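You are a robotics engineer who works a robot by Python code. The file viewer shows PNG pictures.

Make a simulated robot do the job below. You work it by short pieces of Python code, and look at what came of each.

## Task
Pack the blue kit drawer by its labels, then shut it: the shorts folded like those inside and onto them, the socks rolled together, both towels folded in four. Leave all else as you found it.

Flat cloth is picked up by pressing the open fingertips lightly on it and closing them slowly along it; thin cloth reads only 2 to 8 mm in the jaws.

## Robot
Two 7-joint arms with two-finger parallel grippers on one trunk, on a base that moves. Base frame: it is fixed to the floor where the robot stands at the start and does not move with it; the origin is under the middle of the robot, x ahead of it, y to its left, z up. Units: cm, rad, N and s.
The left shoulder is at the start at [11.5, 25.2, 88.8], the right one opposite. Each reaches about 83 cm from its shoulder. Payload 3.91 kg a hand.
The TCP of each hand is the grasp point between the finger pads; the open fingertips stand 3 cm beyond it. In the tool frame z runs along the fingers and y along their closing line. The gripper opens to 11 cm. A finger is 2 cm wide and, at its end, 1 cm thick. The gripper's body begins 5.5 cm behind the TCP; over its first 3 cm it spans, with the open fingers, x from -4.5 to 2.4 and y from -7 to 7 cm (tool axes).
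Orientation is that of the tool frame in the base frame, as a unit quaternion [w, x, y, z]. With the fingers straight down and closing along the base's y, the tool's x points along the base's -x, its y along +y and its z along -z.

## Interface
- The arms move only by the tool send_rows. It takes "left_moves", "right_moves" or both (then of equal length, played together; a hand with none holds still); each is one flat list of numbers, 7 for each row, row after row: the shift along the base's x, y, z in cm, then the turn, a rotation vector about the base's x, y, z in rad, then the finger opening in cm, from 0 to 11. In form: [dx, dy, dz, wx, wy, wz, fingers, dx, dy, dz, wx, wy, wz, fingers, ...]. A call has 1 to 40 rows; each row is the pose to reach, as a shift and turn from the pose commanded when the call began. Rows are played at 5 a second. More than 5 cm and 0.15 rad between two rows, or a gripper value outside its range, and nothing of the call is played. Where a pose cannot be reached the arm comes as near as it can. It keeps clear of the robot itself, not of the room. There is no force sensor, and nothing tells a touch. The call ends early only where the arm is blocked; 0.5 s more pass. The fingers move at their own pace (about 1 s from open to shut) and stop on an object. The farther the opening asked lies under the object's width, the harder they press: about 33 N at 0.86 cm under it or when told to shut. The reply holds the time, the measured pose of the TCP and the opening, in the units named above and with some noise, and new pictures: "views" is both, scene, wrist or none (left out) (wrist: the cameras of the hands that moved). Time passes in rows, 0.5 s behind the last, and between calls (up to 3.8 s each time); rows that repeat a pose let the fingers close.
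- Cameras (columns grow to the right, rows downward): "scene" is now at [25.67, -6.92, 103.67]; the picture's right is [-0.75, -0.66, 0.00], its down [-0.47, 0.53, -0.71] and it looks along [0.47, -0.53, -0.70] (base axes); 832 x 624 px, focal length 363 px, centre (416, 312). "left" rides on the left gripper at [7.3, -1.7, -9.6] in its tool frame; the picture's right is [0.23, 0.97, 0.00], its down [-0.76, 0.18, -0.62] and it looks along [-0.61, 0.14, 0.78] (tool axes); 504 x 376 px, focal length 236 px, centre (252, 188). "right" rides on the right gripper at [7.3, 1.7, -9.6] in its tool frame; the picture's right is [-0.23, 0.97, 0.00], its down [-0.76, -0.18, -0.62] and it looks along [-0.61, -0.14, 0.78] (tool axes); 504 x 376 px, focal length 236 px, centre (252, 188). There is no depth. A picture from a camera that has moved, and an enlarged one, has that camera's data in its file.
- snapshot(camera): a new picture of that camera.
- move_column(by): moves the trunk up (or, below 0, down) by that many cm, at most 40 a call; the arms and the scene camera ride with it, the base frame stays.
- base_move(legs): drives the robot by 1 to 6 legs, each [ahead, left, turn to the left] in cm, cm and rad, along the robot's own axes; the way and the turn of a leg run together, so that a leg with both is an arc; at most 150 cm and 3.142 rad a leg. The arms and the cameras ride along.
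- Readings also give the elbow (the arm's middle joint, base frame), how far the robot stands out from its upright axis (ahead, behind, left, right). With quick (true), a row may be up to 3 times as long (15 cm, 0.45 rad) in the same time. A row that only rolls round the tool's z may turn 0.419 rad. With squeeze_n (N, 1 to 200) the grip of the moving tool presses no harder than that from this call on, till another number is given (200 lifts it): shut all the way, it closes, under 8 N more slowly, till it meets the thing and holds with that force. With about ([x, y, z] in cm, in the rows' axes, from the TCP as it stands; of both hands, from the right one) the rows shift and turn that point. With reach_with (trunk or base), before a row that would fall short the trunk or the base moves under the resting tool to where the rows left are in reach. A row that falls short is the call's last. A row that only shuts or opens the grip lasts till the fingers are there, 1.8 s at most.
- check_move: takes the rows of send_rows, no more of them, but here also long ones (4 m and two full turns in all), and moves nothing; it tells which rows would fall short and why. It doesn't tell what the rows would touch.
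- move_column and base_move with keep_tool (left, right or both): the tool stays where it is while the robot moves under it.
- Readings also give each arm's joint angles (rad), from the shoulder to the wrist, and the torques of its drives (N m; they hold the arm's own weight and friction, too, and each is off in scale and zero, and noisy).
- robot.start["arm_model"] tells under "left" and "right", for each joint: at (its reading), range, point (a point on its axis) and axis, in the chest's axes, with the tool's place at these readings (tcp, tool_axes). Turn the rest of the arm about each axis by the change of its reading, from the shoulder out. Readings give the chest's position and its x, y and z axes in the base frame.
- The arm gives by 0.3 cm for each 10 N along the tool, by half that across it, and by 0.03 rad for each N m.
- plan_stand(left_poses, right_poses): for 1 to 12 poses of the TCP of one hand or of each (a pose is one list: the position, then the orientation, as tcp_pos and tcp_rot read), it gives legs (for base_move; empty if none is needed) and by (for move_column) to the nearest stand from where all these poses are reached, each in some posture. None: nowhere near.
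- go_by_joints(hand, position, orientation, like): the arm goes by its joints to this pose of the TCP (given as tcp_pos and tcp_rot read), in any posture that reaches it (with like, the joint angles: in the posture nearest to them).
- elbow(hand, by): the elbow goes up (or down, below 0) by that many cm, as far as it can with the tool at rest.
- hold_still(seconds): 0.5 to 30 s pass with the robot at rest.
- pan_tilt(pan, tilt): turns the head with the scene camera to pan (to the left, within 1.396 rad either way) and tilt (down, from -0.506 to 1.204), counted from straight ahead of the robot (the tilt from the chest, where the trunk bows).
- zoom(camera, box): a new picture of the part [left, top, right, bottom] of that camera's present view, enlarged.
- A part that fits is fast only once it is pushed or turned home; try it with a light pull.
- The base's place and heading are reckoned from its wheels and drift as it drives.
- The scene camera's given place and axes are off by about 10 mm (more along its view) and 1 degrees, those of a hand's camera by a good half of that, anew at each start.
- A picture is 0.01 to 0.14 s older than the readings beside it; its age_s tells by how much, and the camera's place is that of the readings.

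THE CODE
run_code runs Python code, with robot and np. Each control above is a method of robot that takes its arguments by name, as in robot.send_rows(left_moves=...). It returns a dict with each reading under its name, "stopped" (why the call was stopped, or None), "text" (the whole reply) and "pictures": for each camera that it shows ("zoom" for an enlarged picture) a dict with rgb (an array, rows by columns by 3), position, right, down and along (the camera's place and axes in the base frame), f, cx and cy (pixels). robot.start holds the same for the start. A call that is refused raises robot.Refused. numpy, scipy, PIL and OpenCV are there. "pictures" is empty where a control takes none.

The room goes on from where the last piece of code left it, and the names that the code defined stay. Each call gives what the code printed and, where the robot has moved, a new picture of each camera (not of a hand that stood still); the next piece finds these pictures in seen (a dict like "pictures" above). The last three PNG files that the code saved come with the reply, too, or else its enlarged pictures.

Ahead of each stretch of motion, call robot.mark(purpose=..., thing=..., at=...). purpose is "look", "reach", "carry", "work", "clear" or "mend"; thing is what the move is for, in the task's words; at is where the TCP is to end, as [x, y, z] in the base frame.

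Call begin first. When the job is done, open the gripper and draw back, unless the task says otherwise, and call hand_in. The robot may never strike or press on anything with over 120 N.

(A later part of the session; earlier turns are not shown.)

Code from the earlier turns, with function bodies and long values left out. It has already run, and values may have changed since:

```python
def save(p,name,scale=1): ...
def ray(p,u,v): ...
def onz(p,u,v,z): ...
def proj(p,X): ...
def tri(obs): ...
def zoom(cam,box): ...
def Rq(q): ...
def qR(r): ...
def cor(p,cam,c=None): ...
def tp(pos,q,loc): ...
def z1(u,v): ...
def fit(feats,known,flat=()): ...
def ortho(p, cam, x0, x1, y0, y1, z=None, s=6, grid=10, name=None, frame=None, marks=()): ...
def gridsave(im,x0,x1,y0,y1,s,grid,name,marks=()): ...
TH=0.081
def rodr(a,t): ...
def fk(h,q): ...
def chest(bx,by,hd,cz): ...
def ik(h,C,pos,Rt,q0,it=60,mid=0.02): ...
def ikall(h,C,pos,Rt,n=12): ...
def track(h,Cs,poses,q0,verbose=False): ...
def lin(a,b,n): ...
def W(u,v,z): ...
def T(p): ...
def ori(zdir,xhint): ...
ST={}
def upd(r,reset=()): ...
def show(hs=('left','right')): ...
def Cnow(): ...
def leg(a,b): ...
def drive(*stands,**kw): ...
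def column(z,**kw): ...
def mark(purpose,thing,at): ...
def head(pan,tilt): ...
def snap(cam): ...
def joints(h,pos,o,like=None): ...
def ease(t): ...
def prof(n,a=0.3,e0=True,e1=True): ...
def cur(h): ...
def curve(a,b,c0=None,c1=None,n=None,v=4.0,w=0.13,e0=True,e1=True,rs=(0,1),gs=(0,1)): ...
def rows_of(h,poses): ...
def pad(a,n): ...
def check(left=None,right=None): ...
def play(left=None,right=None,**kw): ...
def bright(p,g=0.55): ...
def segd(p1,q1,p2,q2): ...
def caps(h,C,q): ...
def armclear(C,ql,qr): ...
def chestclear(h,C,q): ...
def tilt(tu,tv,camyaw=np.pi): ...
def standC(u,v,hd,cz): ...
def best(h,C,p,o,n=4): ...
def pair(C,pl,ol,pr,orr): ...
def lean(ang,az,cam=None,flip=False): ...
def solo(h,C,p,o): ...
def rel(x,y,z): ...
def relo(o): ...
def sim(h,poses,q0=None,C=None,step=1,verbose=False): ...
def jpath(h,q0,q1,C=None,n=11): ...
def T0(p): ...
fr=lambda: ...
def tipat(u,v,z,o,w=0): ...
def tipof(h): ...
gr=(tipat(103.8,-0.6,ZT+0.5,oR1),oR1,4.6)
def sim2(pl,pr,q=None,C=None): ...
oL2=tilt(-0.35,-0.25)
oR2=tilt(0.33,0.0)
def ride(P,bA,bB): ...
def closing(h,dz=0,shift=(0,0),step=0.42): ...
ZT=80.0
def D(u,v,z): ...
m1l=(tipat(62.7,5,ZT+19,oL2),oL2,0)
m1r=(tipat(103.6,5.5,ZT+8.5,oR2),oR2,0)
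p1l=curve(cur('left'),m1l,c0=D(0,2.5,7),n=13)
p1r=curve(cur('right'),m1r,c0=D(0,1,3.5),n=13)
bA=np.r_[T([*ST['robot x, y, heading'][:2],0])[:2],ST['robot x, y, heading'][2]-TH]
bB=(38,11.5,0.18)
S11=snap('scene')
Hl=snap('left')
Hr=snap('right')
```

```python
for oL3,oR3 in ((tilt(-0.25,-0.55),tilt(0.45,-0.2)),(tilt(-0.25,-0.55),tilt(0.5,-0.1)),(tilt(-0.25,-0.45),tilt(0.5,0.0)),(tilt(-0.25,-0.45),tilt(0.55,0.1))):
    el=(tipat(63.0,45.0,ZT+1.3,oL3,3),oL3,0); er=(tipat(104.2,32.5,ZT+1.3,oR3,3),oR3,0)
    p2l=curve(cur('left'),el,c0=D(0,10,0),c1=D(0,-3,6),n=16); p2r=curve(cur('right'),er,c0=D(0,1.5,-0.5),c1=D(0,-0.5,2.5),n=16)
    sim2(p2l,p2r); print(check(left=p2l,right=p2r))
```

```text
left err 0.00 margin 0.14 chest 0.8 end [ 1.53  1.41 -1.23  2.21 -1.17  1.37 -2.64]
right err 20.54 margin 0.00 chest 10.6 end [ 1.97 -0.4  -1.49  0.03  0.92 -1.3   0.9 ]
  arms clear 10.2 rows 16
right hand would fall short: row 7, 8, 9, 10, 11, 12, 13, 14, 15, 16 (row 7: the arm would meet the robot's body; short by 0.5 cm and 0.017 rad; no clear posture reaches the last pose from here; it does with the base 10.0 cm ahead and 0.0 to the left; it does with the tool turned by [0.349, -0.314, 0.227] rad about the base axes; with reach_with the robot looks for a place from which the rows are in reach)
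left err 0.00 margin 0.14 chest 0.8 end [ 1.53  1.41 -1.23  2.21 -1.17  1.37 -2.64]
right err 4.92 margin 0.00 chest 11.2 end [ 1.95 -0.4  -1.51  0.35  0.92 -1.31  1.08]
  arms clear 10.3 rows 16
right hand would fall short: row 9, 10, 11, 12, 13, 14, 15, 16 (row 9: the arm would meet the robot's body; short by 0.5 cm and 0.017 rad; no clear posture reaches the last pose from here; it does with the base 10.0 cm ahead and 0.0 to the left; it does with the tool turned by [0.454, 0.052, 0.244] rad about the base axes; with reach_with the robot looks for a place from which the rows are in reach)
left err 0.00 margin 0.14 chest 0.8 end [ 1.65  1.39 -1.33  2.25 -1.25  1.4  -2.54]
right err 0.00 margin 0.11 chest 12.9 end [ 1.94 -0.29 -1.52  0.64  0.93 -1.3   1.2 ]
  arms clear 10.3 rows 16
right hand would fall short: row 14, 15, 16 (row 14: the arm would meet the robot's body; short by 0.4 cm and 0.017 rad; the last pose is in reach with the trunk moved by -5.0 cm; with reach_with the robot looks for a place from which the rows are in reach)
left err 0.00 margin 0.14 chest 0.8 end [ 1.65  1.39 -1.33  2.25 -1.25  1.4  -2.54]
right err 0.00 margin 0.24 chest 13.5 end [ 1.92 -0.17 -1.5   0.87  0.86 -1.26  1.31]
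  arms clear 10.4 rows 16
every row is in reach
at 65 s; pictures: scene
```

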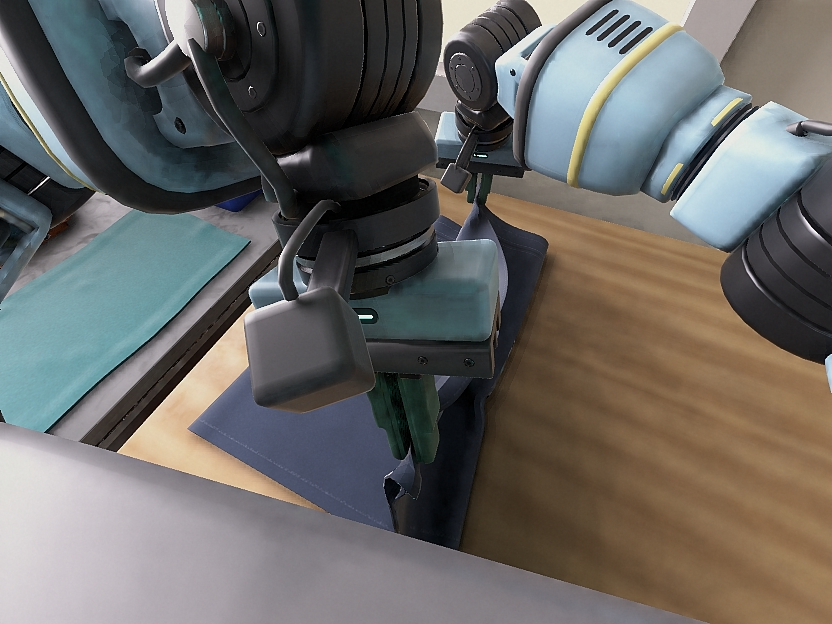

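```python
oL3=tilt(-0.25,-0.55); el=(tipat(63.0,45.0,ZT+1.3,oL3,3),oL3,0)
p2l=curve(cur('left'),el,c0=D(0,10,0),c1=D(0,-3,6),n=16)
mark('work','shorts',el[0]); play(left=p2l,right=p2r); show(); print(tipof('left'),tipof('right'))
def orth3(x0,x1,y0,y1,z,s=10,cams=('scene','left','right'),g=0.8,grid=5):
    out={}
    for i,c in enumerate(cams):
        out[c]=snap(c); ortho(bright(out[c],g),c,x0,x1,y0,y1,z=z,s=s,grid=grid,name='o%d.png'%(i+1),frame=fr())
    return out
V=orth3(45,122,0,62,81,cams=('scene',))
```

```text
left T [63.71 46.51 85.06] cmd-meas [-0.01  0.04 -0.02] rot 0.004 w 0.53 q [ 1.4   1.41 -1.08  2.21 -1.18  1.39 -2.63] tq [ 6.91  8.54  7.11  0.33  0.71 -0.02 -0.24] elb [ 41.3   71.08 104.48]
right T [102.6   32.26  84.54] cmd-meas [ 0.04 -0.05  0.01] rot 0.005 w 0.63 q [ 1.97 -0.17 -1.62  0.87  0.98 -1.21  1.35] tq [26.44  0.1   6.15  0.49 -0.53  0.15 -0.09] elb [ 79.67   2.64 104.19]
base [37.79 11.79] 0.188 chest z 109.66 t 68.1 out [70.0, 31.0, 65.0, 32.0]
[63.02 44.96 82.36] [104.15  32.55  81.47]
at 69 s; pictures: scene, right, left, o1.png
```

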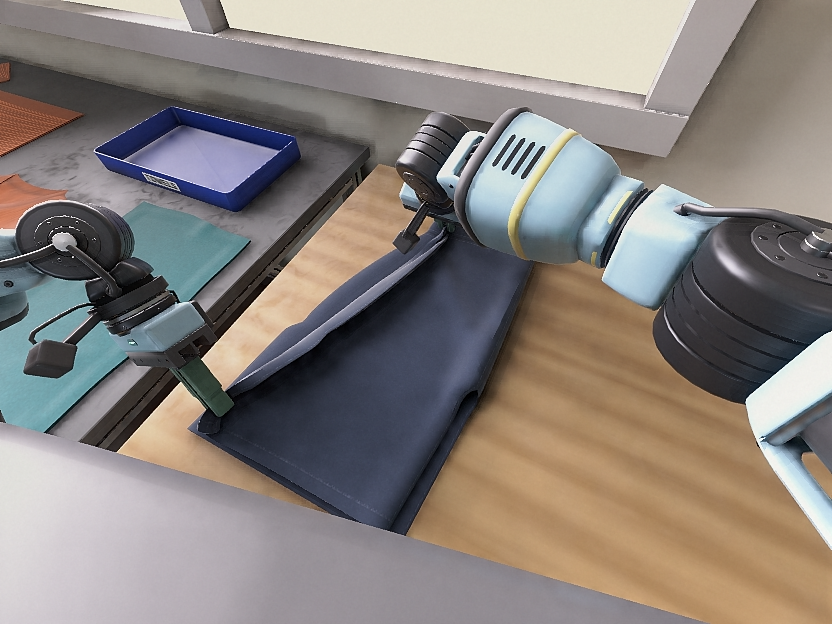

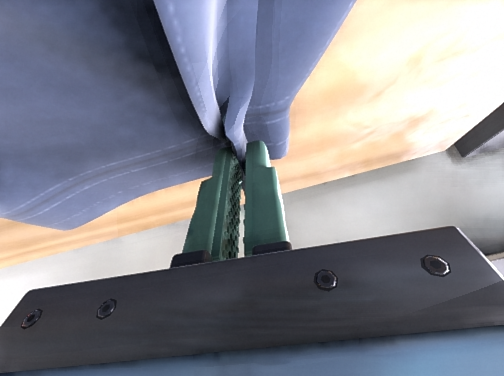

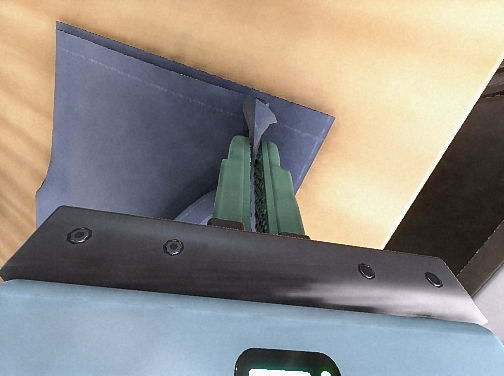

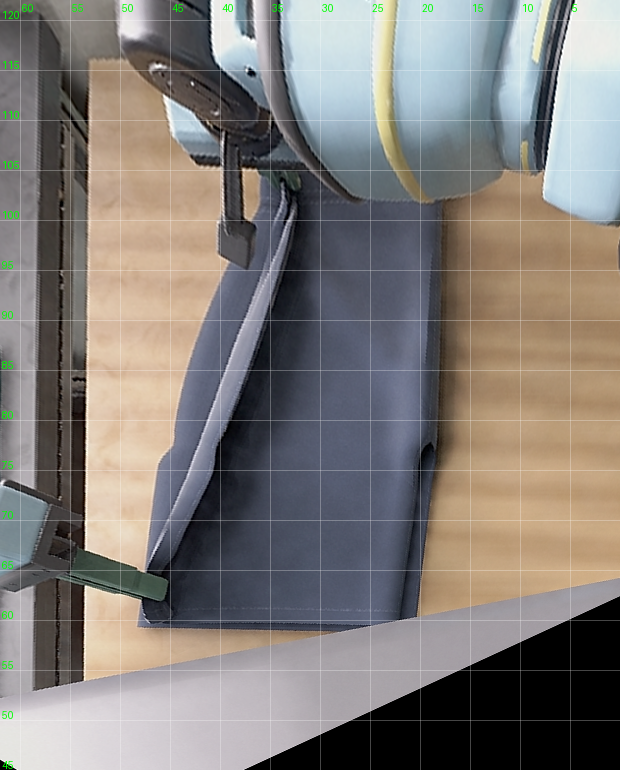

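```python
save(bright(zoom('scene',[170,200,490,460]),0.6),'z1.png',1.4); save(bright(zoom('right',[100,0,400,225]),0.8),'z2.png',1.6)
```

```text
at 69 s; pictures: z1.png, z2.png
```

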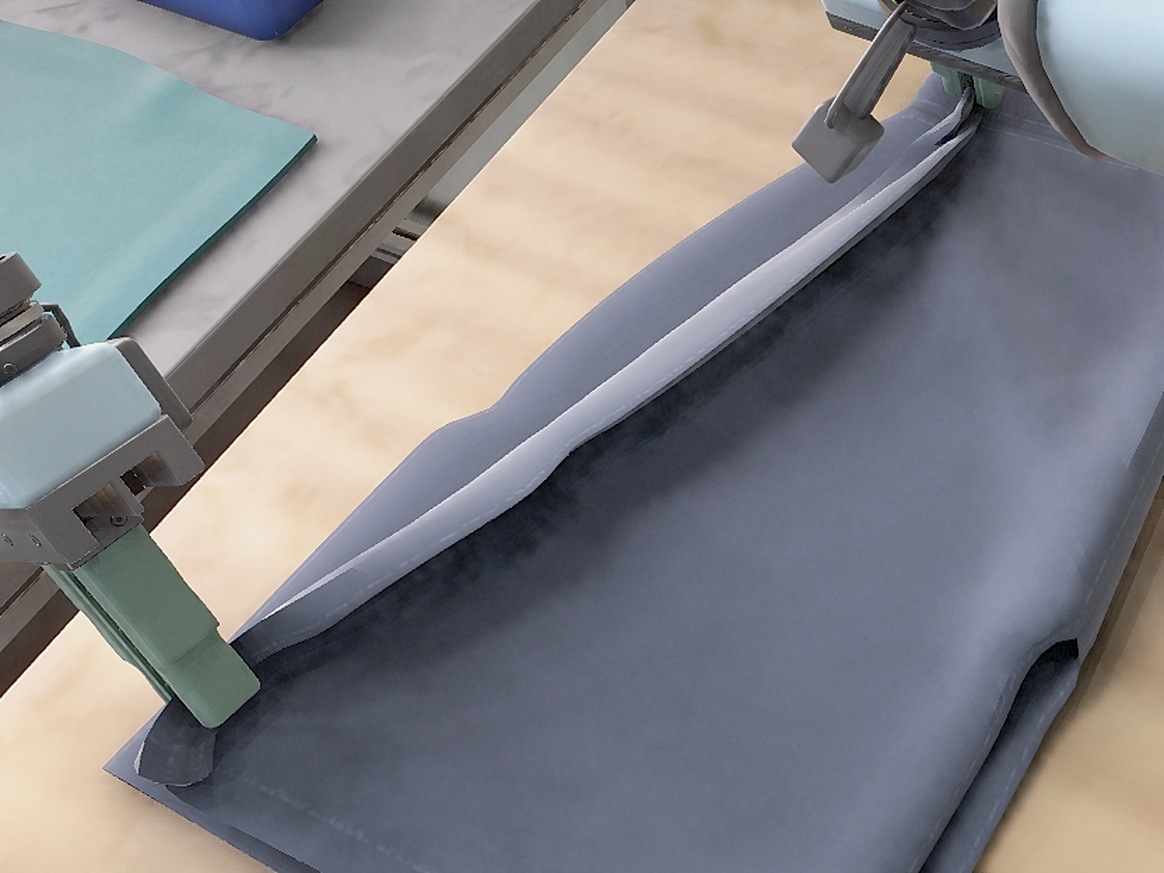

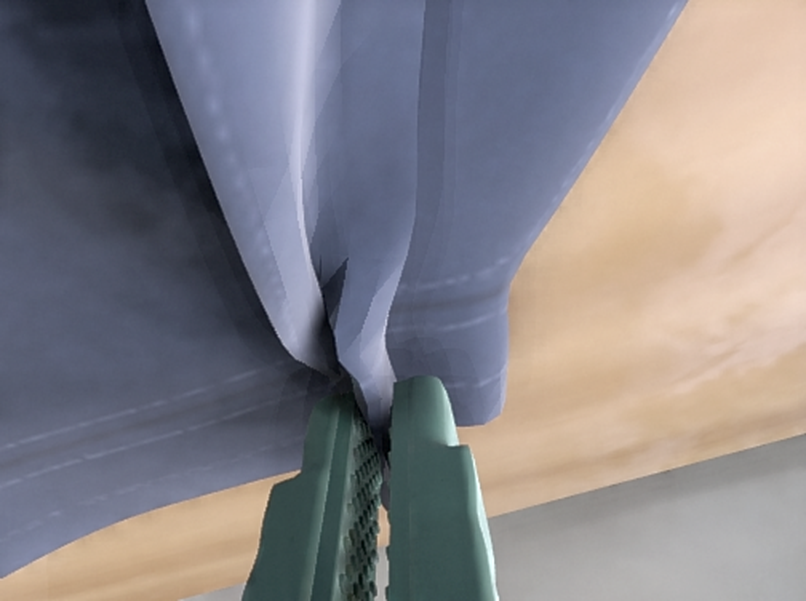

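```python
al=cur('left'); ar=cur('right')
bl=(al[0]+D(0,0.9,0.3),al[1],3.2); br=(ar[0]+D(0,1.5,0.3),ar[1],3.4)
oL4=tilt(-0.2,-0.25); oR4=tilt(0.35,0.15)
cl_=(tipat(64,52,ZT+11,oL4),oL4,5.5); cr_=(tipat(97,35,ZT+11,oR4),oR4,5.5)
pl=curve(al,bl,n=4,e0=False,e1=False)+curve(bl,cl_,c0=D(0,4,3),n=8,e0=False,rs=(.3,1),gs=(.3,1))
pr=curve(ar,br,n=4,e0=False,e1=False)+curve(br,cr_,c0=D(0,4.5,3),c1=D(3,1,-1),n=8,e0=False,rs=(.3,1),gs=(.3,1))
print(check(left=pl,right=pr))
```

```text
right hand would fall short: row 5, 6, 7, 8 (row 5: the arm would meet the robot's body; short by 0.6 cm and 0.0 rad; another posture of the arm reaches the last pose; with reach_with the robot looks for a place from which the rows are in reach)
at 69 s; pictures: scene
```

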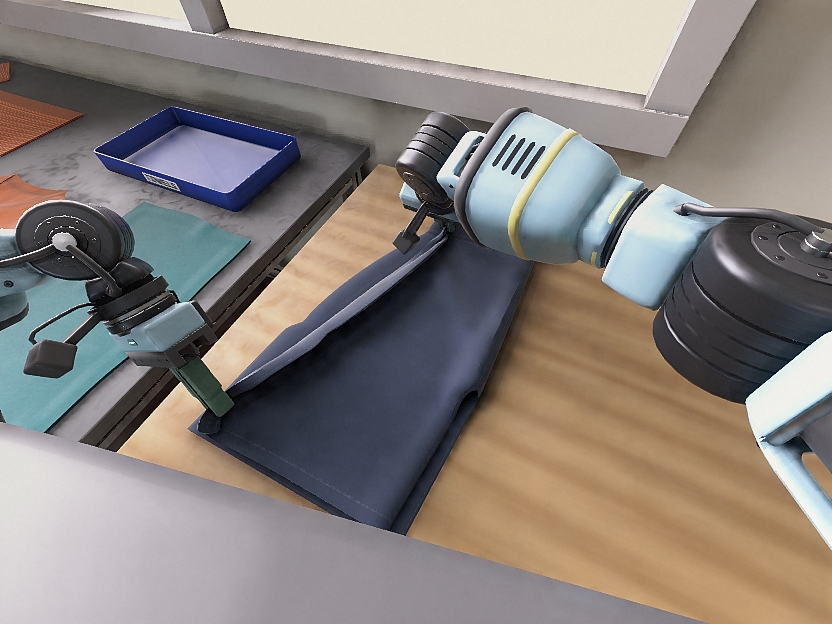

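```python
oR3b=tilt(0.55,0.2); br=(tipat(104.2,34.0,ZT+1.5,oR3b,3),oR3b,3.4)
oR4=tilt(0.45,0.3); cr_=(tipat(99,33,ZT+11,oR4),oR4,5.5)
pr=curve(ar,br,n=4,e0=False,e1=False)+curve(br,cr_,c0=D(0,2.5,4),c1=D(3,1,-1),n=8,e0=False,rs=(0,.7),gs=(.3,1))
t=check(left=pl,right=pr); print(t)
if 'every row' in t:
    mark('clear','shorts',cl_[0]); play(left=pl,right=pr); show()
    V=orth3(45,122,0,62,81,cams=('scene',))
```

```text
every row is in reach
left T [64.57 52.73 94.21] cmd-meas [ 0.02  0.01 -0.04] rot 0.003 w 5.53 q [ 1.6   1.43 -0.9   2.21 -1.21  1.77 -2.51] tq [ 7.31  6.73  7.94 -1.49  0.5  -0.3  -0.27] elb [ 41.29  71.28 106.9 ]
right T [97.7  32.14 94.22] cmd-meas [ 0.01  0.   -0.08] rot 0.005 w 5.53 q [ 2.09  0.02 -1.49  1.26  1.12 -1.29  1.47] tq [25.65  0.01  8.44  0.98 -0.24  0.19  0.  ] elb [ 82.    -3.03 108.5 ]
base [37.8  11.79] 0.19 chest z 109.68 t 71.8 out [65.0, 31.0, 65.0, 31.0]
at 72 s; pictures: scene, right, left, o1.png
```

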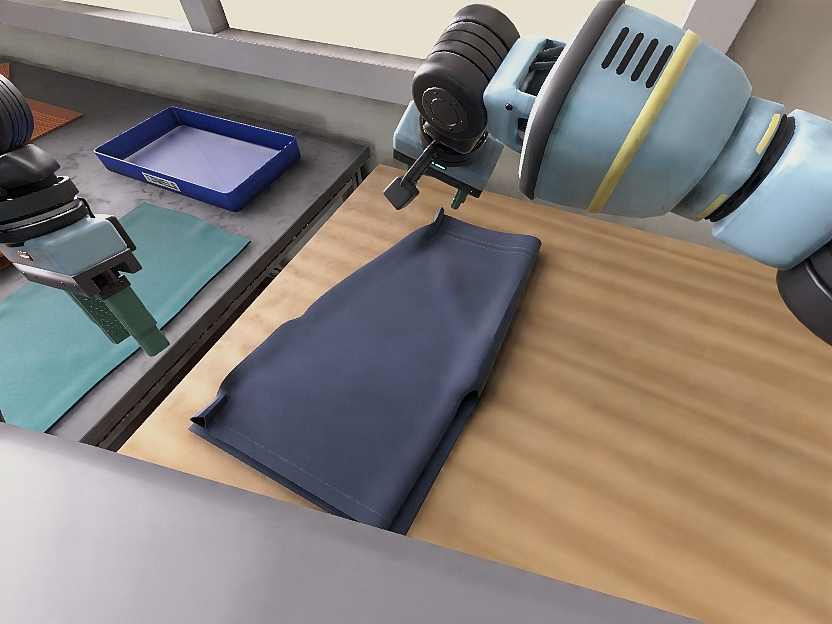

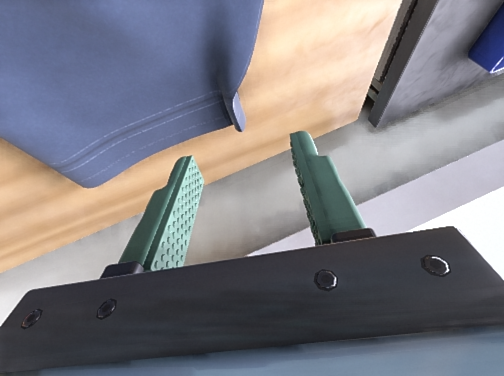

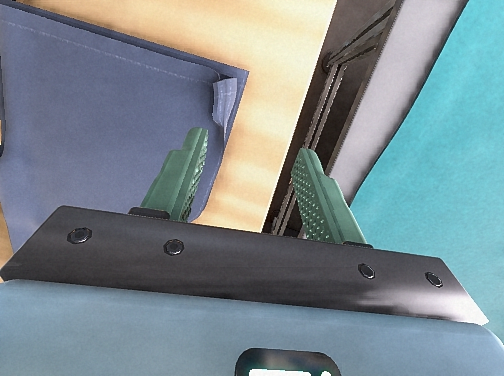

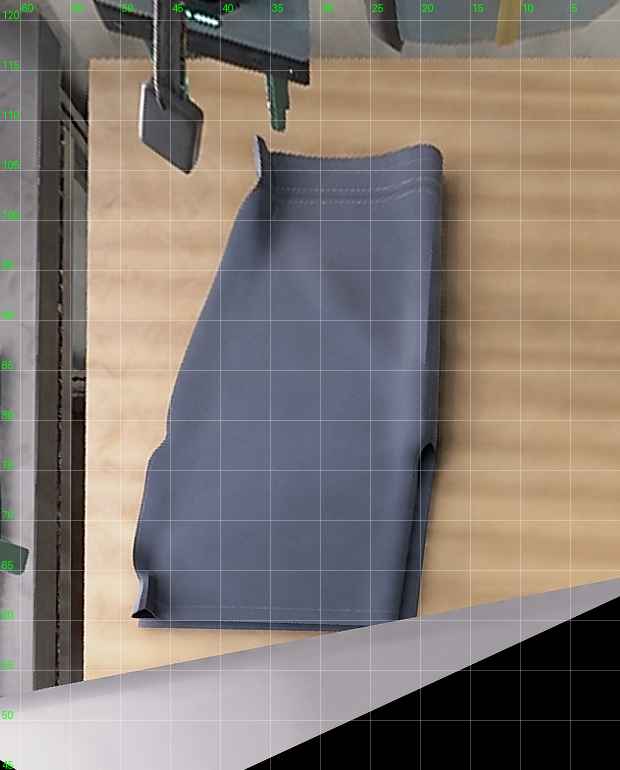

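```python
Hl=snap('left'); ortho(bright(Hl,0.8),'left',50,85,10,55,z=81,s=20,grid=5,name='o2.png',frame=fr())
bA=np.r_[T([*ST['robot x, y, heading'][:2],0])[:2],ST['robot x, y, heading'][2]-TH]
qnow=(ST['left_joint angles'],ST['right_joint angles'])
for cz in (114,119):
  C=standC(*bA,cz)
  for camL,camR in ((np.pi/2,-np.pi/2),(-np.pi/2,-np.pi/2),(np.pi/2,np.pi/2)):
    print('--- cz',cz,camL,camR)
    a_l=(cur('left')[0]+[0,0,cz-109.7],)+cur('left')[1:]; a_r=(cur('right')[0]+[0,0,cz-109.7],)+cur('right')[1:]
    oa=tilt(0.08,-0.2,camL); ob=tilt(0.08,0.25,camR)
    sl=(tipat(61,42.5,ZT,oa,5),oa,5); sr=(tipat(61,26,ZT,ob,5),ob,5)
    q=sim2(curve(a_l,sl,n=14),curve(a_r,sr,n=14),qnow,C)
    oa=tilt(-0.3,-0.1,camL); ob=tilt(-0.05,0.5,camR)
    el=(tipat(96,42.5,ZT+2.5,oa,3),oa,0); er=(tipat(96,26,ZT+2.5,ob,3),ob,0)
    q=sim2(curve(sl,el,c0=D(4,0,15),c1=D(-6,0,13),n=14),curve(sr,er,c0=D(4,0,15),c1=D(-6,0,13),n=14),q,C)
```

```text
--- cz 114 1.5707963267948966 -1.5707963267948966
left err 20.52 margin 0.00 chest 14.4 end [ 2.42  1.25 -2.56  2.51 -1.98  0.92 -3.  ]
right err 0.00 margin 0.37 chest 3.9 end [ 1.75 -0.01 -1.8   2.14  1.   -1.41  0.83]
  arms clear 8.9 rows 14
left err 49.62 margin 0.00 chest 13.8 end [ 1.85  0.08 -1.5   0.33 -1.55  1.73 -3.  ]
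right err 0.00 margin 0.34 chest 3.8 end [ 1.69  0.23 -1.37  1.17  1.53 -1.15 -0.54]
  arms clear 9.4 rows 14
--- cz 114 -1.5707963267948966 -1.5707963267948966
left err 1.61 margin 0.00 chest 12.6 end [ 1.33  1.38 -1.37  2.51 -1.98  1.21 -0.59]
right err 0.00 margin 0.37 chest 3.9 end [ 1.75 -0.01 -1.8   2.14  1.   -1.41  0.83]
  arms clear 7.5 rows 14
left err 1.73 margin 0.00 chest 13.6 end [ 1.87  0.01 -1.72  0.2  -1.35  1.71 -1.58]
right err 0.00 margin 0.34 chest 3.8 end [ 1.69  0.23 -1.37  1.17  1.53 -1.15 -0.54]
  arms clear 7.2 rows 14
--- cz 114 1.5707963267948966 1.5707963267948966
left err 20.52 margin 0.00 chest 14.4 end [ 2.42  1.25 -2.56  2.51 -1.98  0.92 -3.  ]
right err 7.09 margin 0.00 chest -5.4 end [ 0.22 -0.4  -0.91  2.14 -0.41 -2.01  2.37]
  arms clear 5.0 rows 14
left err 49.62 margin 0.00 chest 13.8 end [ 1.85  0.08 -1.5   0.33 -1.55  1.73 -3.  ]
right err 14.02 margin 0.00 chest -5.9 end [ 1.39  0.07 -0.78  1.17  1.03 -1.49  2.5 ]
  arms clear 4.9 rows 14
--- cz 119 1.5707963267948966 -1.5707963267948966
left err 25.92 margin 0.00 chest 14.3 end [ 2.48  0.98 -2.57  2.45 -2.07  0.56 -3.  ]
right err 0.00 margin 0.41 chest 6.6 end [ 1.5   0.05 -1.81  2.05  0.85 -1.42  0.7 ]
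  arms clear 7.7 rows 14
left err 54.00 margin 0.00 chest 14.8 end [ 1.71  0.11 -1.5   0.38 -1.56  1.65 -3.  ]
right err 0.00 margin 0.41 chest 6.6 end [ 1.54  0.17 -1.34  1.01  1.5  -1.11 -0.66]
  arms clear 8.1 rows 14
--- cz 119 -1.5707963267948966 -1.5707963267948966
left err 0.00 margin 0.10 chest 14.6 end [ 1.16  1.3  -1.4   2.41 -2.1   1.13 -0.62]
right err 0.00 margin 0.41 chest 6.6 end [ 1.5   0.05 -1.81  2.05  0.85 -1.42  0.7 ]
  arms clear 7.0 rows 14
left err 3.05 margin 0.09 chest 15.4 end [ 1.75  0.13 -1.69  0.43 -1.38  1.61 -1.46]
right err 0.00 margin 0.41 chest 6.6 end [ 1.54  0.17 -1.34  1.01  1.5  -1.11 -0.66]
  arms clear 7.0 rows 14
--- cz 119 1.5707963267948966 1.5707963267948966
left err 25.92 margin 0.00 chest 14.3 end [ 2.48  0.98 -2.57  2.45 -2.07  0.56 -3.  ]
right err 0.00 margin 0.00 chest -4.8 end [ 0.18 -0.33 -0.86  2.05 -0.3  -1.89  2.43]
  arms clear 1.9 rows 14
left err 54.00 margin 0.00 chest 14.8 end [ 1.71  0.11 -1.5   0.38 -1.56  1.65 -3.  ]
right err 7.19 margin 0.00 chest -5.1 end [ 1.29  0.02 -0.75  1.01  0.98 -1.4   2.37]
  arms clear 1.9 rows 14
at 72 s; pictures: o2.png
```

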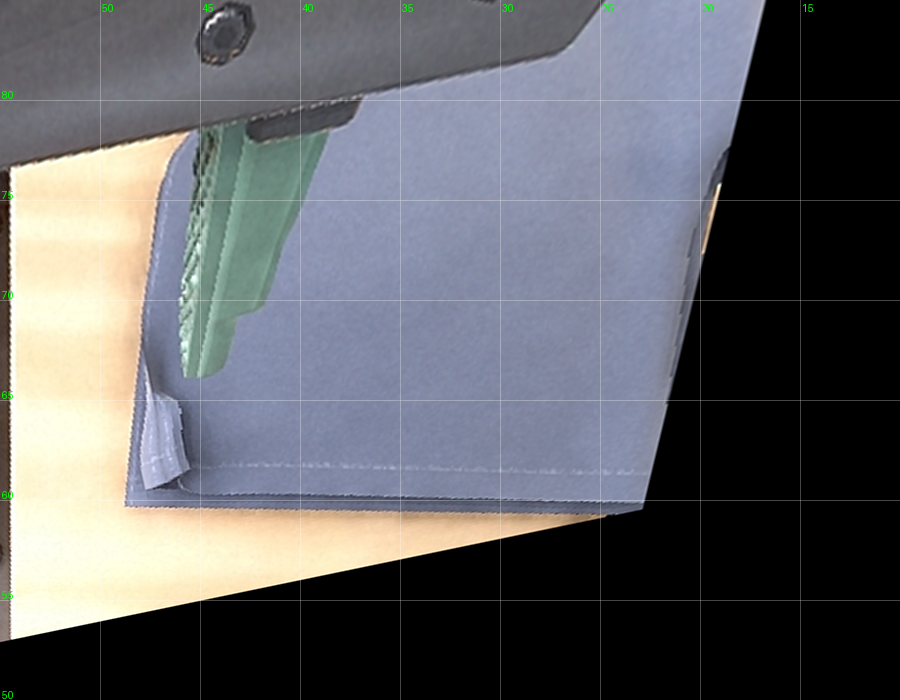

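```python
mark('reach','shorts',W(61,42.5,83))
column(118.5); show()
cam=-np.pi/2
oa=tilt(0.09,-0.15,cam); ob=tilt(0.09,0.25,cam)
sl=(tipat(61.3,42.7,ZT+0.15,oa,5.4),oa,5.4); sr=(tipat(60.8,25.3,ZT-0.1,ob,5.4),ob,5.4)
pl=curve(cur('left'),sl,c1=D(0,0,8),n=19,rs=(0,.85)); pr=curve(cur('right'),sr,c1=D(0,0,9),n=19,rs=(0,.85))
q=sim2(pl,pr)
oa2=tilt(-0.15,-0.1,cam); ob2=tilt(-0.05,0.45,cam)
el=(tipat(95.5,42.7,ZT+2.5,oa2,3),oa2,0); er=(tipat(95.5,25.3,ZT+2.5,ob2,3),ob2,0)
fl=curve(sl,el,c0=D(5,0,15),c1=D(-8,0,12),n=18); fr_=curve(sr,er,c0=D(5,0,15),c1=D(-8,0,12),n=18)
sim2(fl,fr_,q)
print(check(left=pl+fl,right=pr+fr_))
V=orth3(45,122,0,62,81,cams=('scene',))
```

```text
left T [ 64.61  52.75 102.97] cmd-meas [0. 0. 0.] rot 0.0 w 5.53 q [ 1.14  1.27 -0.53  2.14 -1.29  1.91 -2.48] tq [ 8.56  8.88  8.06 -0.62  0.54 -0.22 -0.14] elb [ 41.81  70.16 111.5 ]
right T [ 97.76  32.15 102.86] cmd-meas [0. 0. 0.] rot 0.0 w 5.53 q [ 1.61 -0.14 -0.93  1.14  0.61 -1.54  1.14] tq [24.94 -4.17  5.5   3.99 -0.08  0.19  0.02] elb [ 77.1    0.65 108.51]
base [37.8  11.79] 0.188 chest z 118.65 t 73.4 out [65.0, 28.0, 64.0, 31.0]
left err 0.00 margin 0.01 chest 12.8 end [ 1.17  1.29 -1.38  2.45 -2.15  1.2  -0.56]
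right err 0.00 margin 0.33 chest 5.4 end [ 1.54  0.05 -1.82  2.09  0.84 -1.43  0.73]
  arms clear 6.5 rows 19
left err 0.00 margin 0.06 chest 14.7 end [ 1.77  0.26 -1.66  0.68 -1.45  1.47 -1.35]
right err 0.00 margin 0.38 chest 5.8 end [ 1.58  0.19 -1.37  1.07  1.47 -1.14 -0.6 ]
  arms clear 7.2 rows 18
every row is in reach
at 73 s; pictures: scene, right, left, o1.png
```

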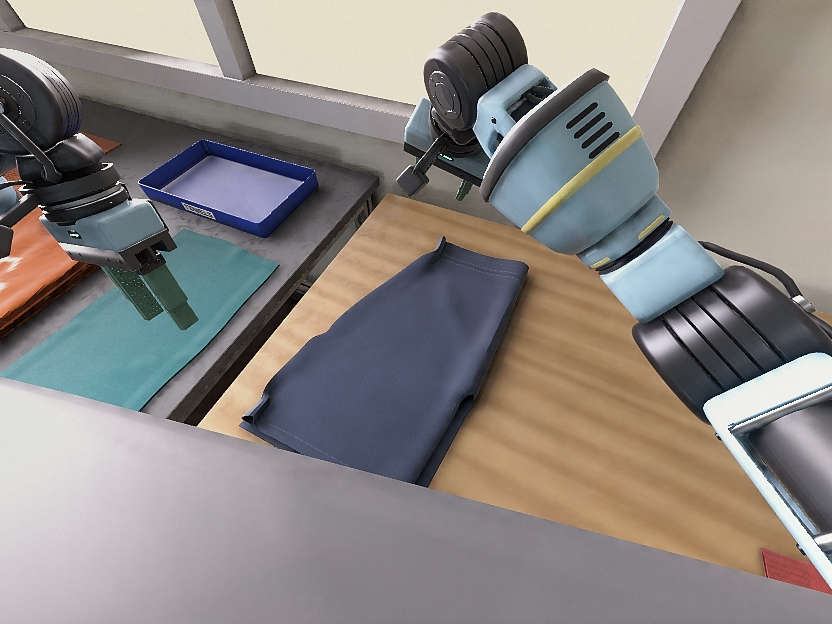

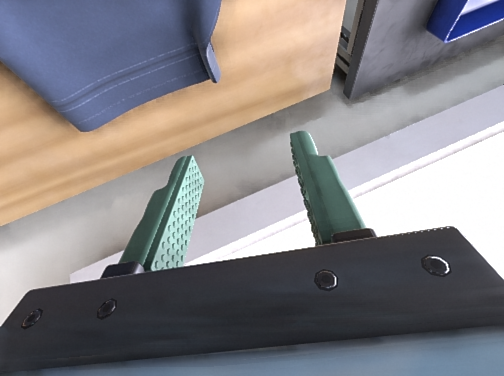

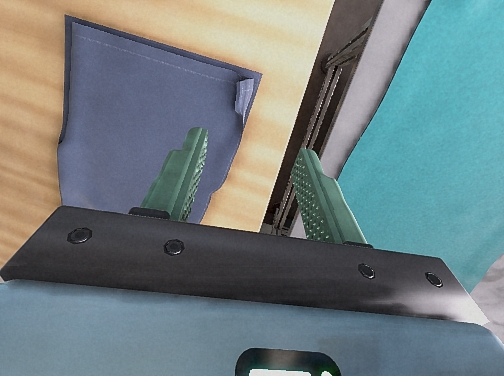

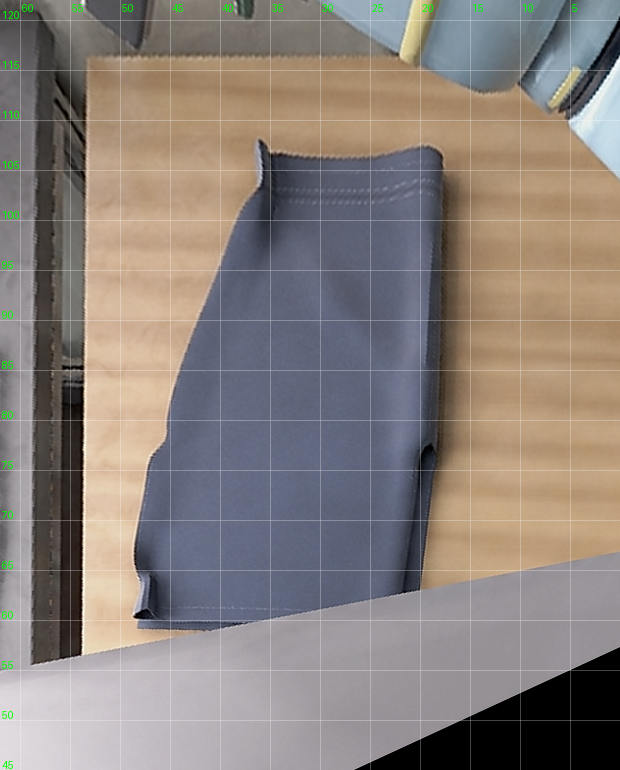

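```python
play(left=pl,right=pr); show(); print(tipof('left'),tipof('right'))
save(zoom('left',[130,40,390,235]),'z1.png',1.5); save(zoom('right',[130,40,390,235]),'z2.png',1.5)
```

```text
left T [61.03 43.06 83.61] cmd-meas [-0.01  0.08 -0.07] rot 0.002 w 5.53 q [ 0.71  1.22 -0.87  2.45 -2.16  1.35 -0.66] tq [ 5.84  9.23  5.82  3.17  0.19 -0.43 -0.2 ] elb [ 38.79  68.59 105.6 ]
right T [60.46 24.56 83.38] cmd-meas [ 0.08  0.01 -0.05] rot 0.004 w 5.53 q [ 1.25  0.09 -1.61  2.09  0.68 -1.64  0.51] tq [13.04 -5.87  6.26  4.14 -0.1   0.03 -0.01] elb [72.46 -7.29 96.01]
base [37.8  11.79] 0.19 chest z 118.7 t 77.7 out [38.0, 28.0, 63.0, 32.0]
[61.3  42.62 80.51] [60.72 25.31 80.24]
at 78 s; pictures: scene, right, left, z1.png, z2.png
```

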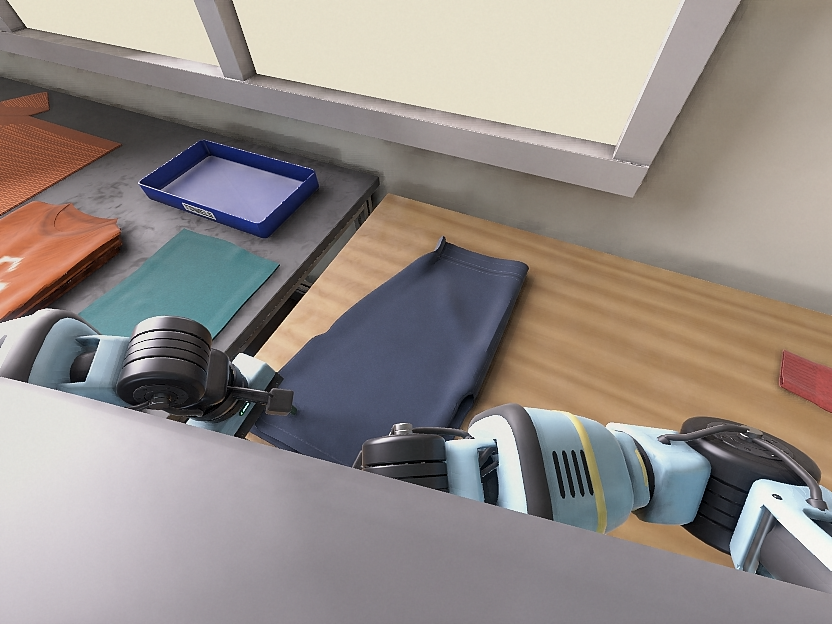

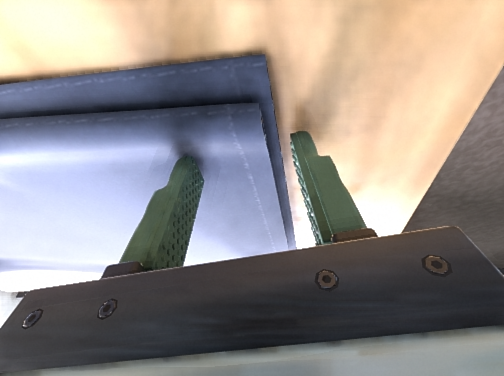

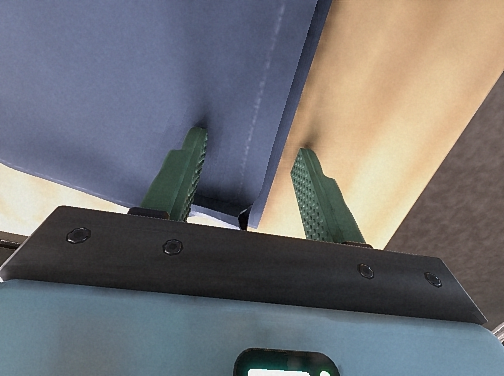

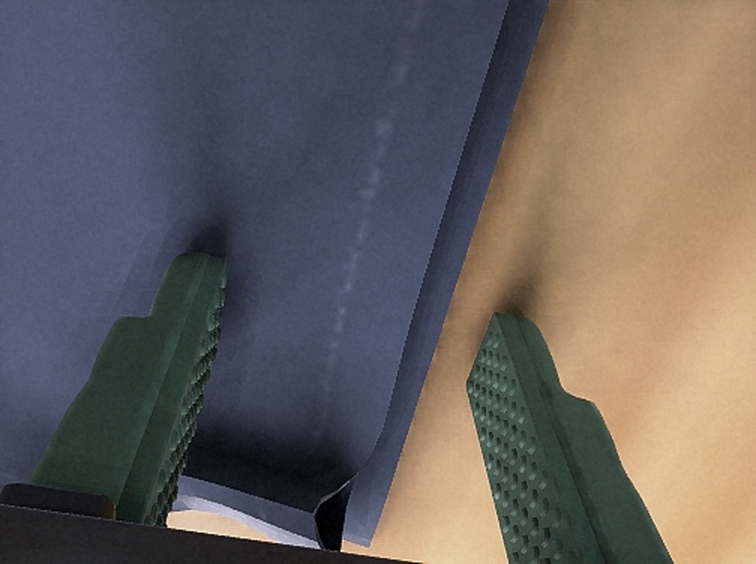

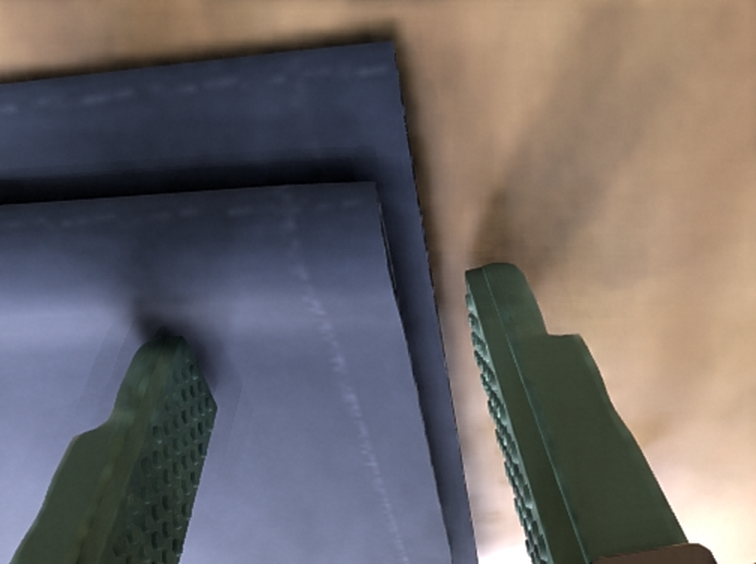

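```python
def nudge(h,du=0,dv=0,dz=0,g=None):
    p,o,g0=cur(h); return (p+D(du,dv,dz),o,g0 if g is None else g)
play(left=[nudge('left',dz=-0.3)],right=[nudge('right',dz=-0.3)]); show(); print(tipof('left'),tipof('right'))
save(zoom('left',[130,40,390,235]),'z1.png',1.5); save(zoom('right',[130,40,390,235]),'z2.png',1.5)
```

```text
left T [61.03 43.06 83.44] cmd-meas [-0.01  0.08 -0.2 ] rot 0.004 w 5.53 q [ 0.71  1.21 -0.87  2.44 -2.17  1.35 -0.66] tq [ 5.48  8.11  5.16  1.73  0.28 -0.38 -0.19] elb [ 38.77  68.59 105.5 ]
right T [60.45 24.53 83.16] cmd-meas [ 0.08  0.04 -0.13] rot 0.004 w 5.53 q [ 1.24  0.09 -1.62  2.09  0.68 -1.64  0.51] tq [13.09 -5.32  6.29  3.86  0.02  0.04 -0.06] elb [72.34 -7.37 96.  ]
base [37.8  11.79] 0.19 chest z 118.7 t 78.3 out [38.0, 28.0, 63.0, 32.0]
[61.3  42.62 80.34] [60.71 25.28 80.02]
at 78 s; pictures: scene, z1.png, z2.png
```

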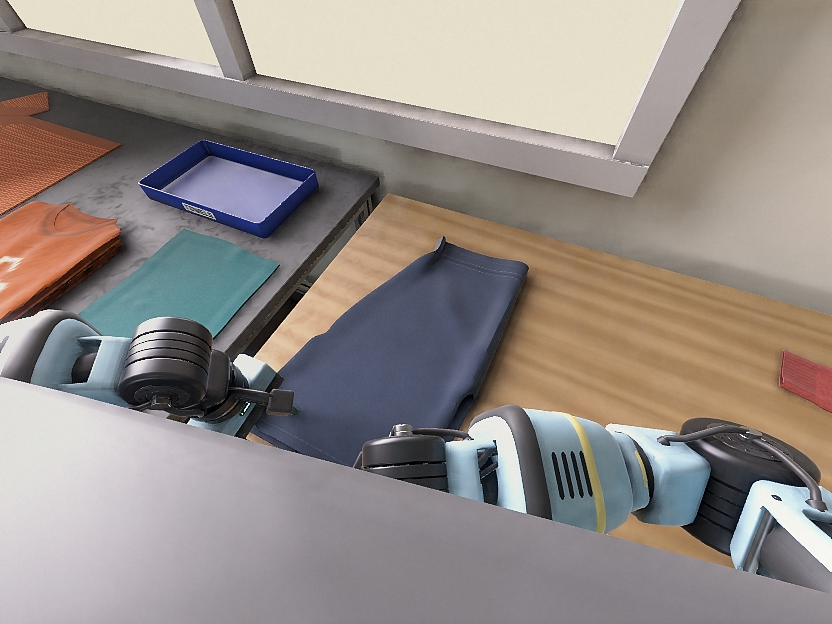

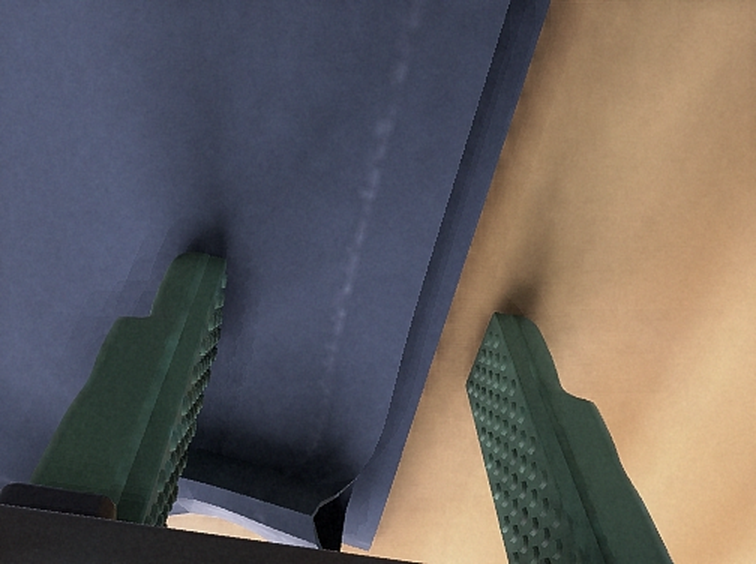

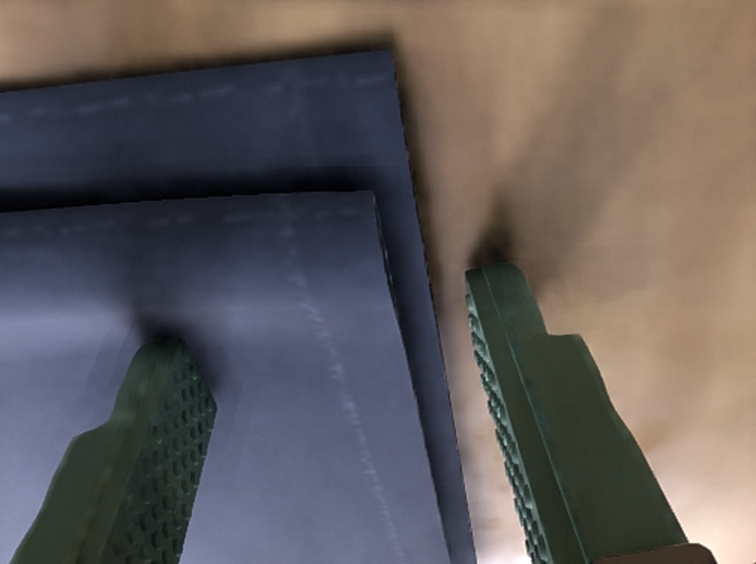

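```python
def pinch(u,v,z,tv,cam,w0=5.4,du=1.6,t0=0.09,t1=0.16,step=0.45):
    n=int(w0/step); out=[]
    for i in range(1,n+1):
        f=i/n; w=w0*(1-f); o=tilt(t0+(t1-t0)*f,tv,cam); out.append((tipat(u+du*f,v,z,o,max(w,0.8)),o,w))
    return out+[out[-1]]
pl=pinch(61.3,42.7,79.78,-0.15,cam); pr=pinch(60.8,25.3,79.5,0.25,cam)
print(check(left=pl,right=pr))
mark('work','shorts',pl[-1][0]); play(left=pl,right=pr); show(); print(tipof('left'),tipof('right'))
save(zoom('left',[100,0,420,240]),'z1.png',1.5); save(zoom('right',[100,0,420,240]),'z2.png',1.5)
```

```text
every row is in reach
left T [62.26 42.95 83.4 ] cmd-meas [ 0.15  0.21 -0.4 ] rot 0.008 w 0.75 q [ 0.7   1.21 -0.87  2.44 -2.22  1.3  -0.66] tq [ 4.9   9.29  4.73 -0.85 -0.52 -0.18 -0.26] elb [ 38.66  68.5  105.31]
right T [61.66 24.63 83.4 ] cmd-meas [ 0.28 -0.05 -0.64] rot 0.018 w 0.83 q [ 1.26  0.1  -1.63  2.09  0.63 -1.64  0.51] tq [11.65  0.26  3.06  1.11  0.16 -0.52 -0.1 ] elb [72.73 -7.42 96.38]
base [37.79 11.79] 0.19 chest z 118.73 t 80.9 out [38.0, 28.0, 63.0, 32.0]
[62.72 42.49 80.32] [62.11 25.42 80.28]
at 81 s; pictures: scene, right, left, z1.png, z2.png
```

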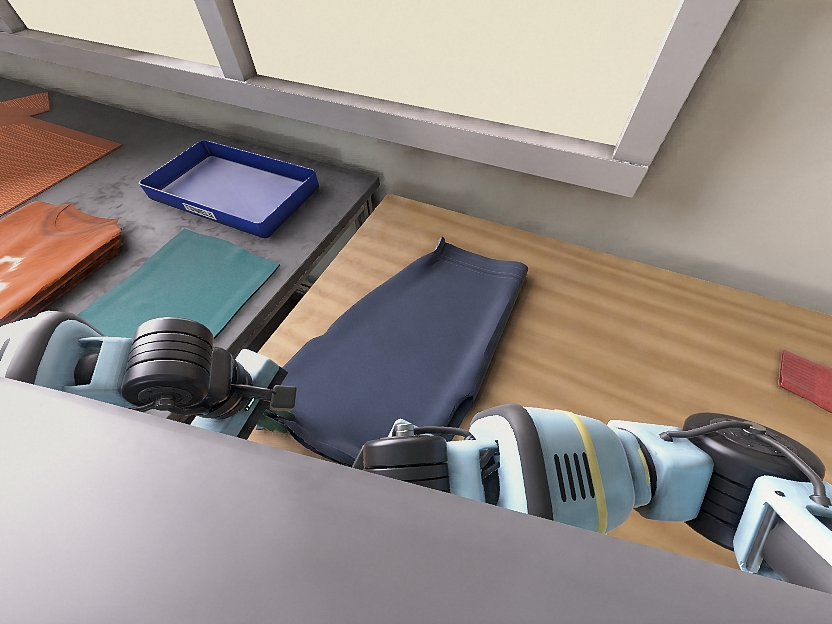

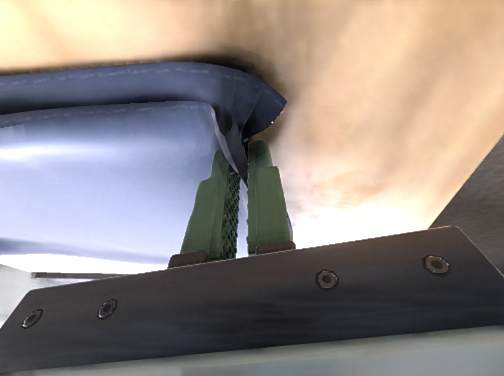

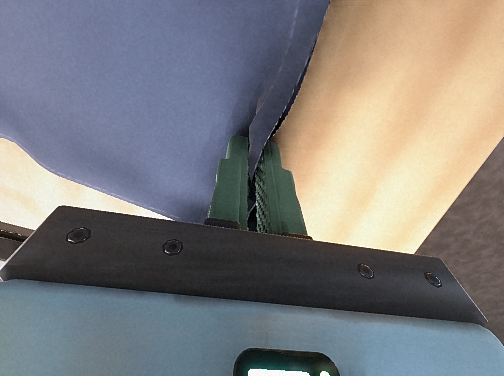

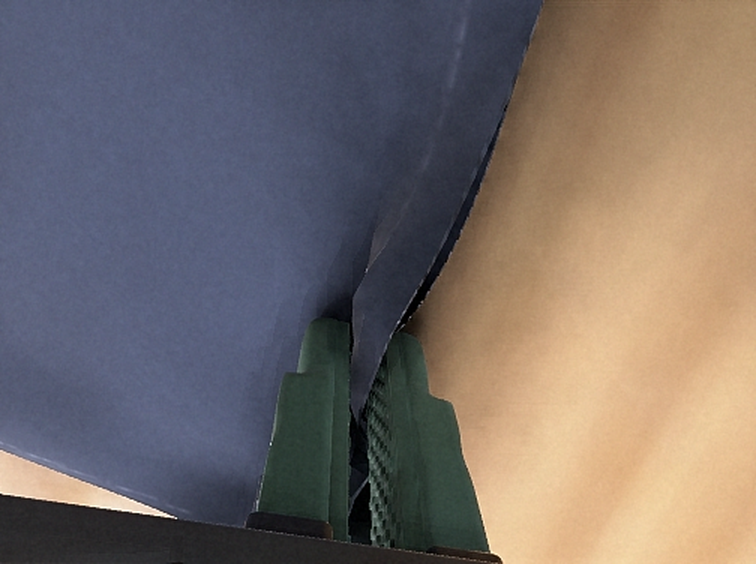

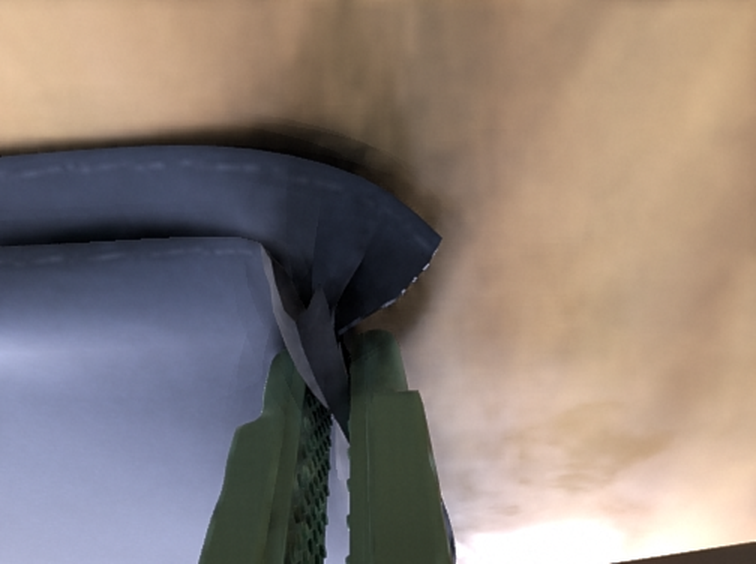

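```python
el=(tipat(95.0,42.6,ZT+2.0,oa2,3),oa2,0); er=(tipat(95.0,25.3,ZT+2.6,ob2,3),ob2,0)
fl=curve(cur('left'),el,c0=D(5,0,15),c1=D(-8,0,12),n=20); fr_=curve(cur('right'),er,c0=D(5,0,15),c1=D(-8,0,12),n=20)
print(check(left=fl,right=fr_))
mark('work','shorts',el[0]); play(left=fl[:8],right=fr_[:8]); show(); print(tipof('left'),tipof('right'))
```

```text
every row is in reach
left T [72.76 42.99 93.48] cmd-meas [-0.04  0.07 -0.06] rot 0.008 w 0.53 q [ 1.15  0.92 -0.78  2.17 -1.85  1.76 -0.73] tq [11.18  6.1   7.6   0.69 -0.17 -0.31 -0.12] elb [ 49.96  65.36 103.5 ]
right T [72.16 24.44 93.48] cmd-meas [ 0.03 -0.05 -0.11] rot 0.003 w 0.7 q [ 1.44  0.2  -1.3   2.04  0.99 -1.63  0.28] tq [18.53 -1.76  8.21  3.01  0.03 -0.1   0.01] elb [ 77.02 -10.37 102.11]
base [37.8  11.79] 0.19 chest z 118.71 t 83.0 out [46.0, 28.0, 58.0, 36.0]
[72.88 42.58 90.37] [72.41 25.4  90.33]
at 83 s; pictures: scene, right, left
```

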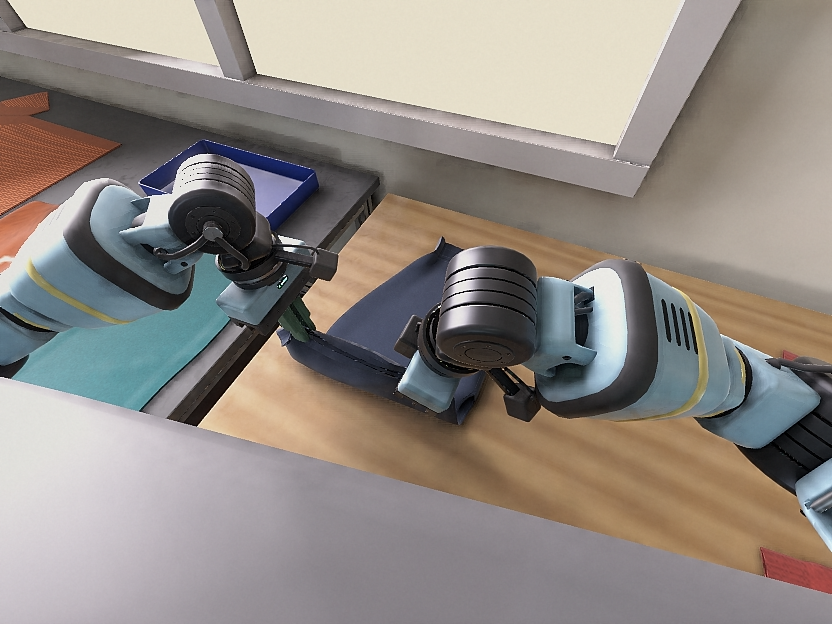

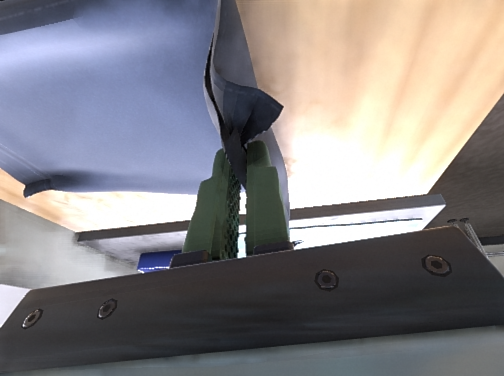

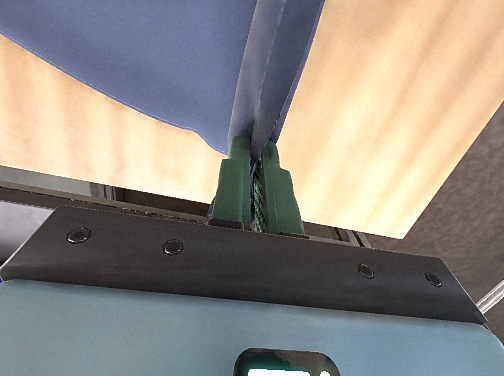

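```python
play(left=fl[8:],right=fr_[8:]); show(); print(tipof('left'),tipof('right'))
V=orth3(65,120,5,60,82,s=14)
```

```text
left T [95.43 42.82 85.47] cmd-meas [ 0.01  0.08 -0.12] rot 0.008 w 0.54 q [ 1.59  0.25 -1.13  0.72 -1.93  1.64 -1.35] tq [20.74  1.59  4.4   0.67 -0.44 -0.19 -0.28] elb [ 67.88  48.88 107.2 ]
right T [95.08 24.02 85.97] cmd-meas [ 0.06 -0.01 -0.14] rot 0.005 w 0.7 q [ 1.45  0.15 -1.12  1.1   1.25 -1.28 -0.61] tq [24.89 -0.64  6.82  3.37  0.09  0.06 -0.1 ] elb [ 77.24  -8.78 102.81]
base [37.79 11.79] 0.19 chest z 118.7 t 86.0 out [71.0, 28.0, 39.0, 35.0]
[94.98 42.5  82.42] [94.94 25.33 82.84]
at 86 s; pictures: scene, right, left, o1.png, o2.png, o3.png
```

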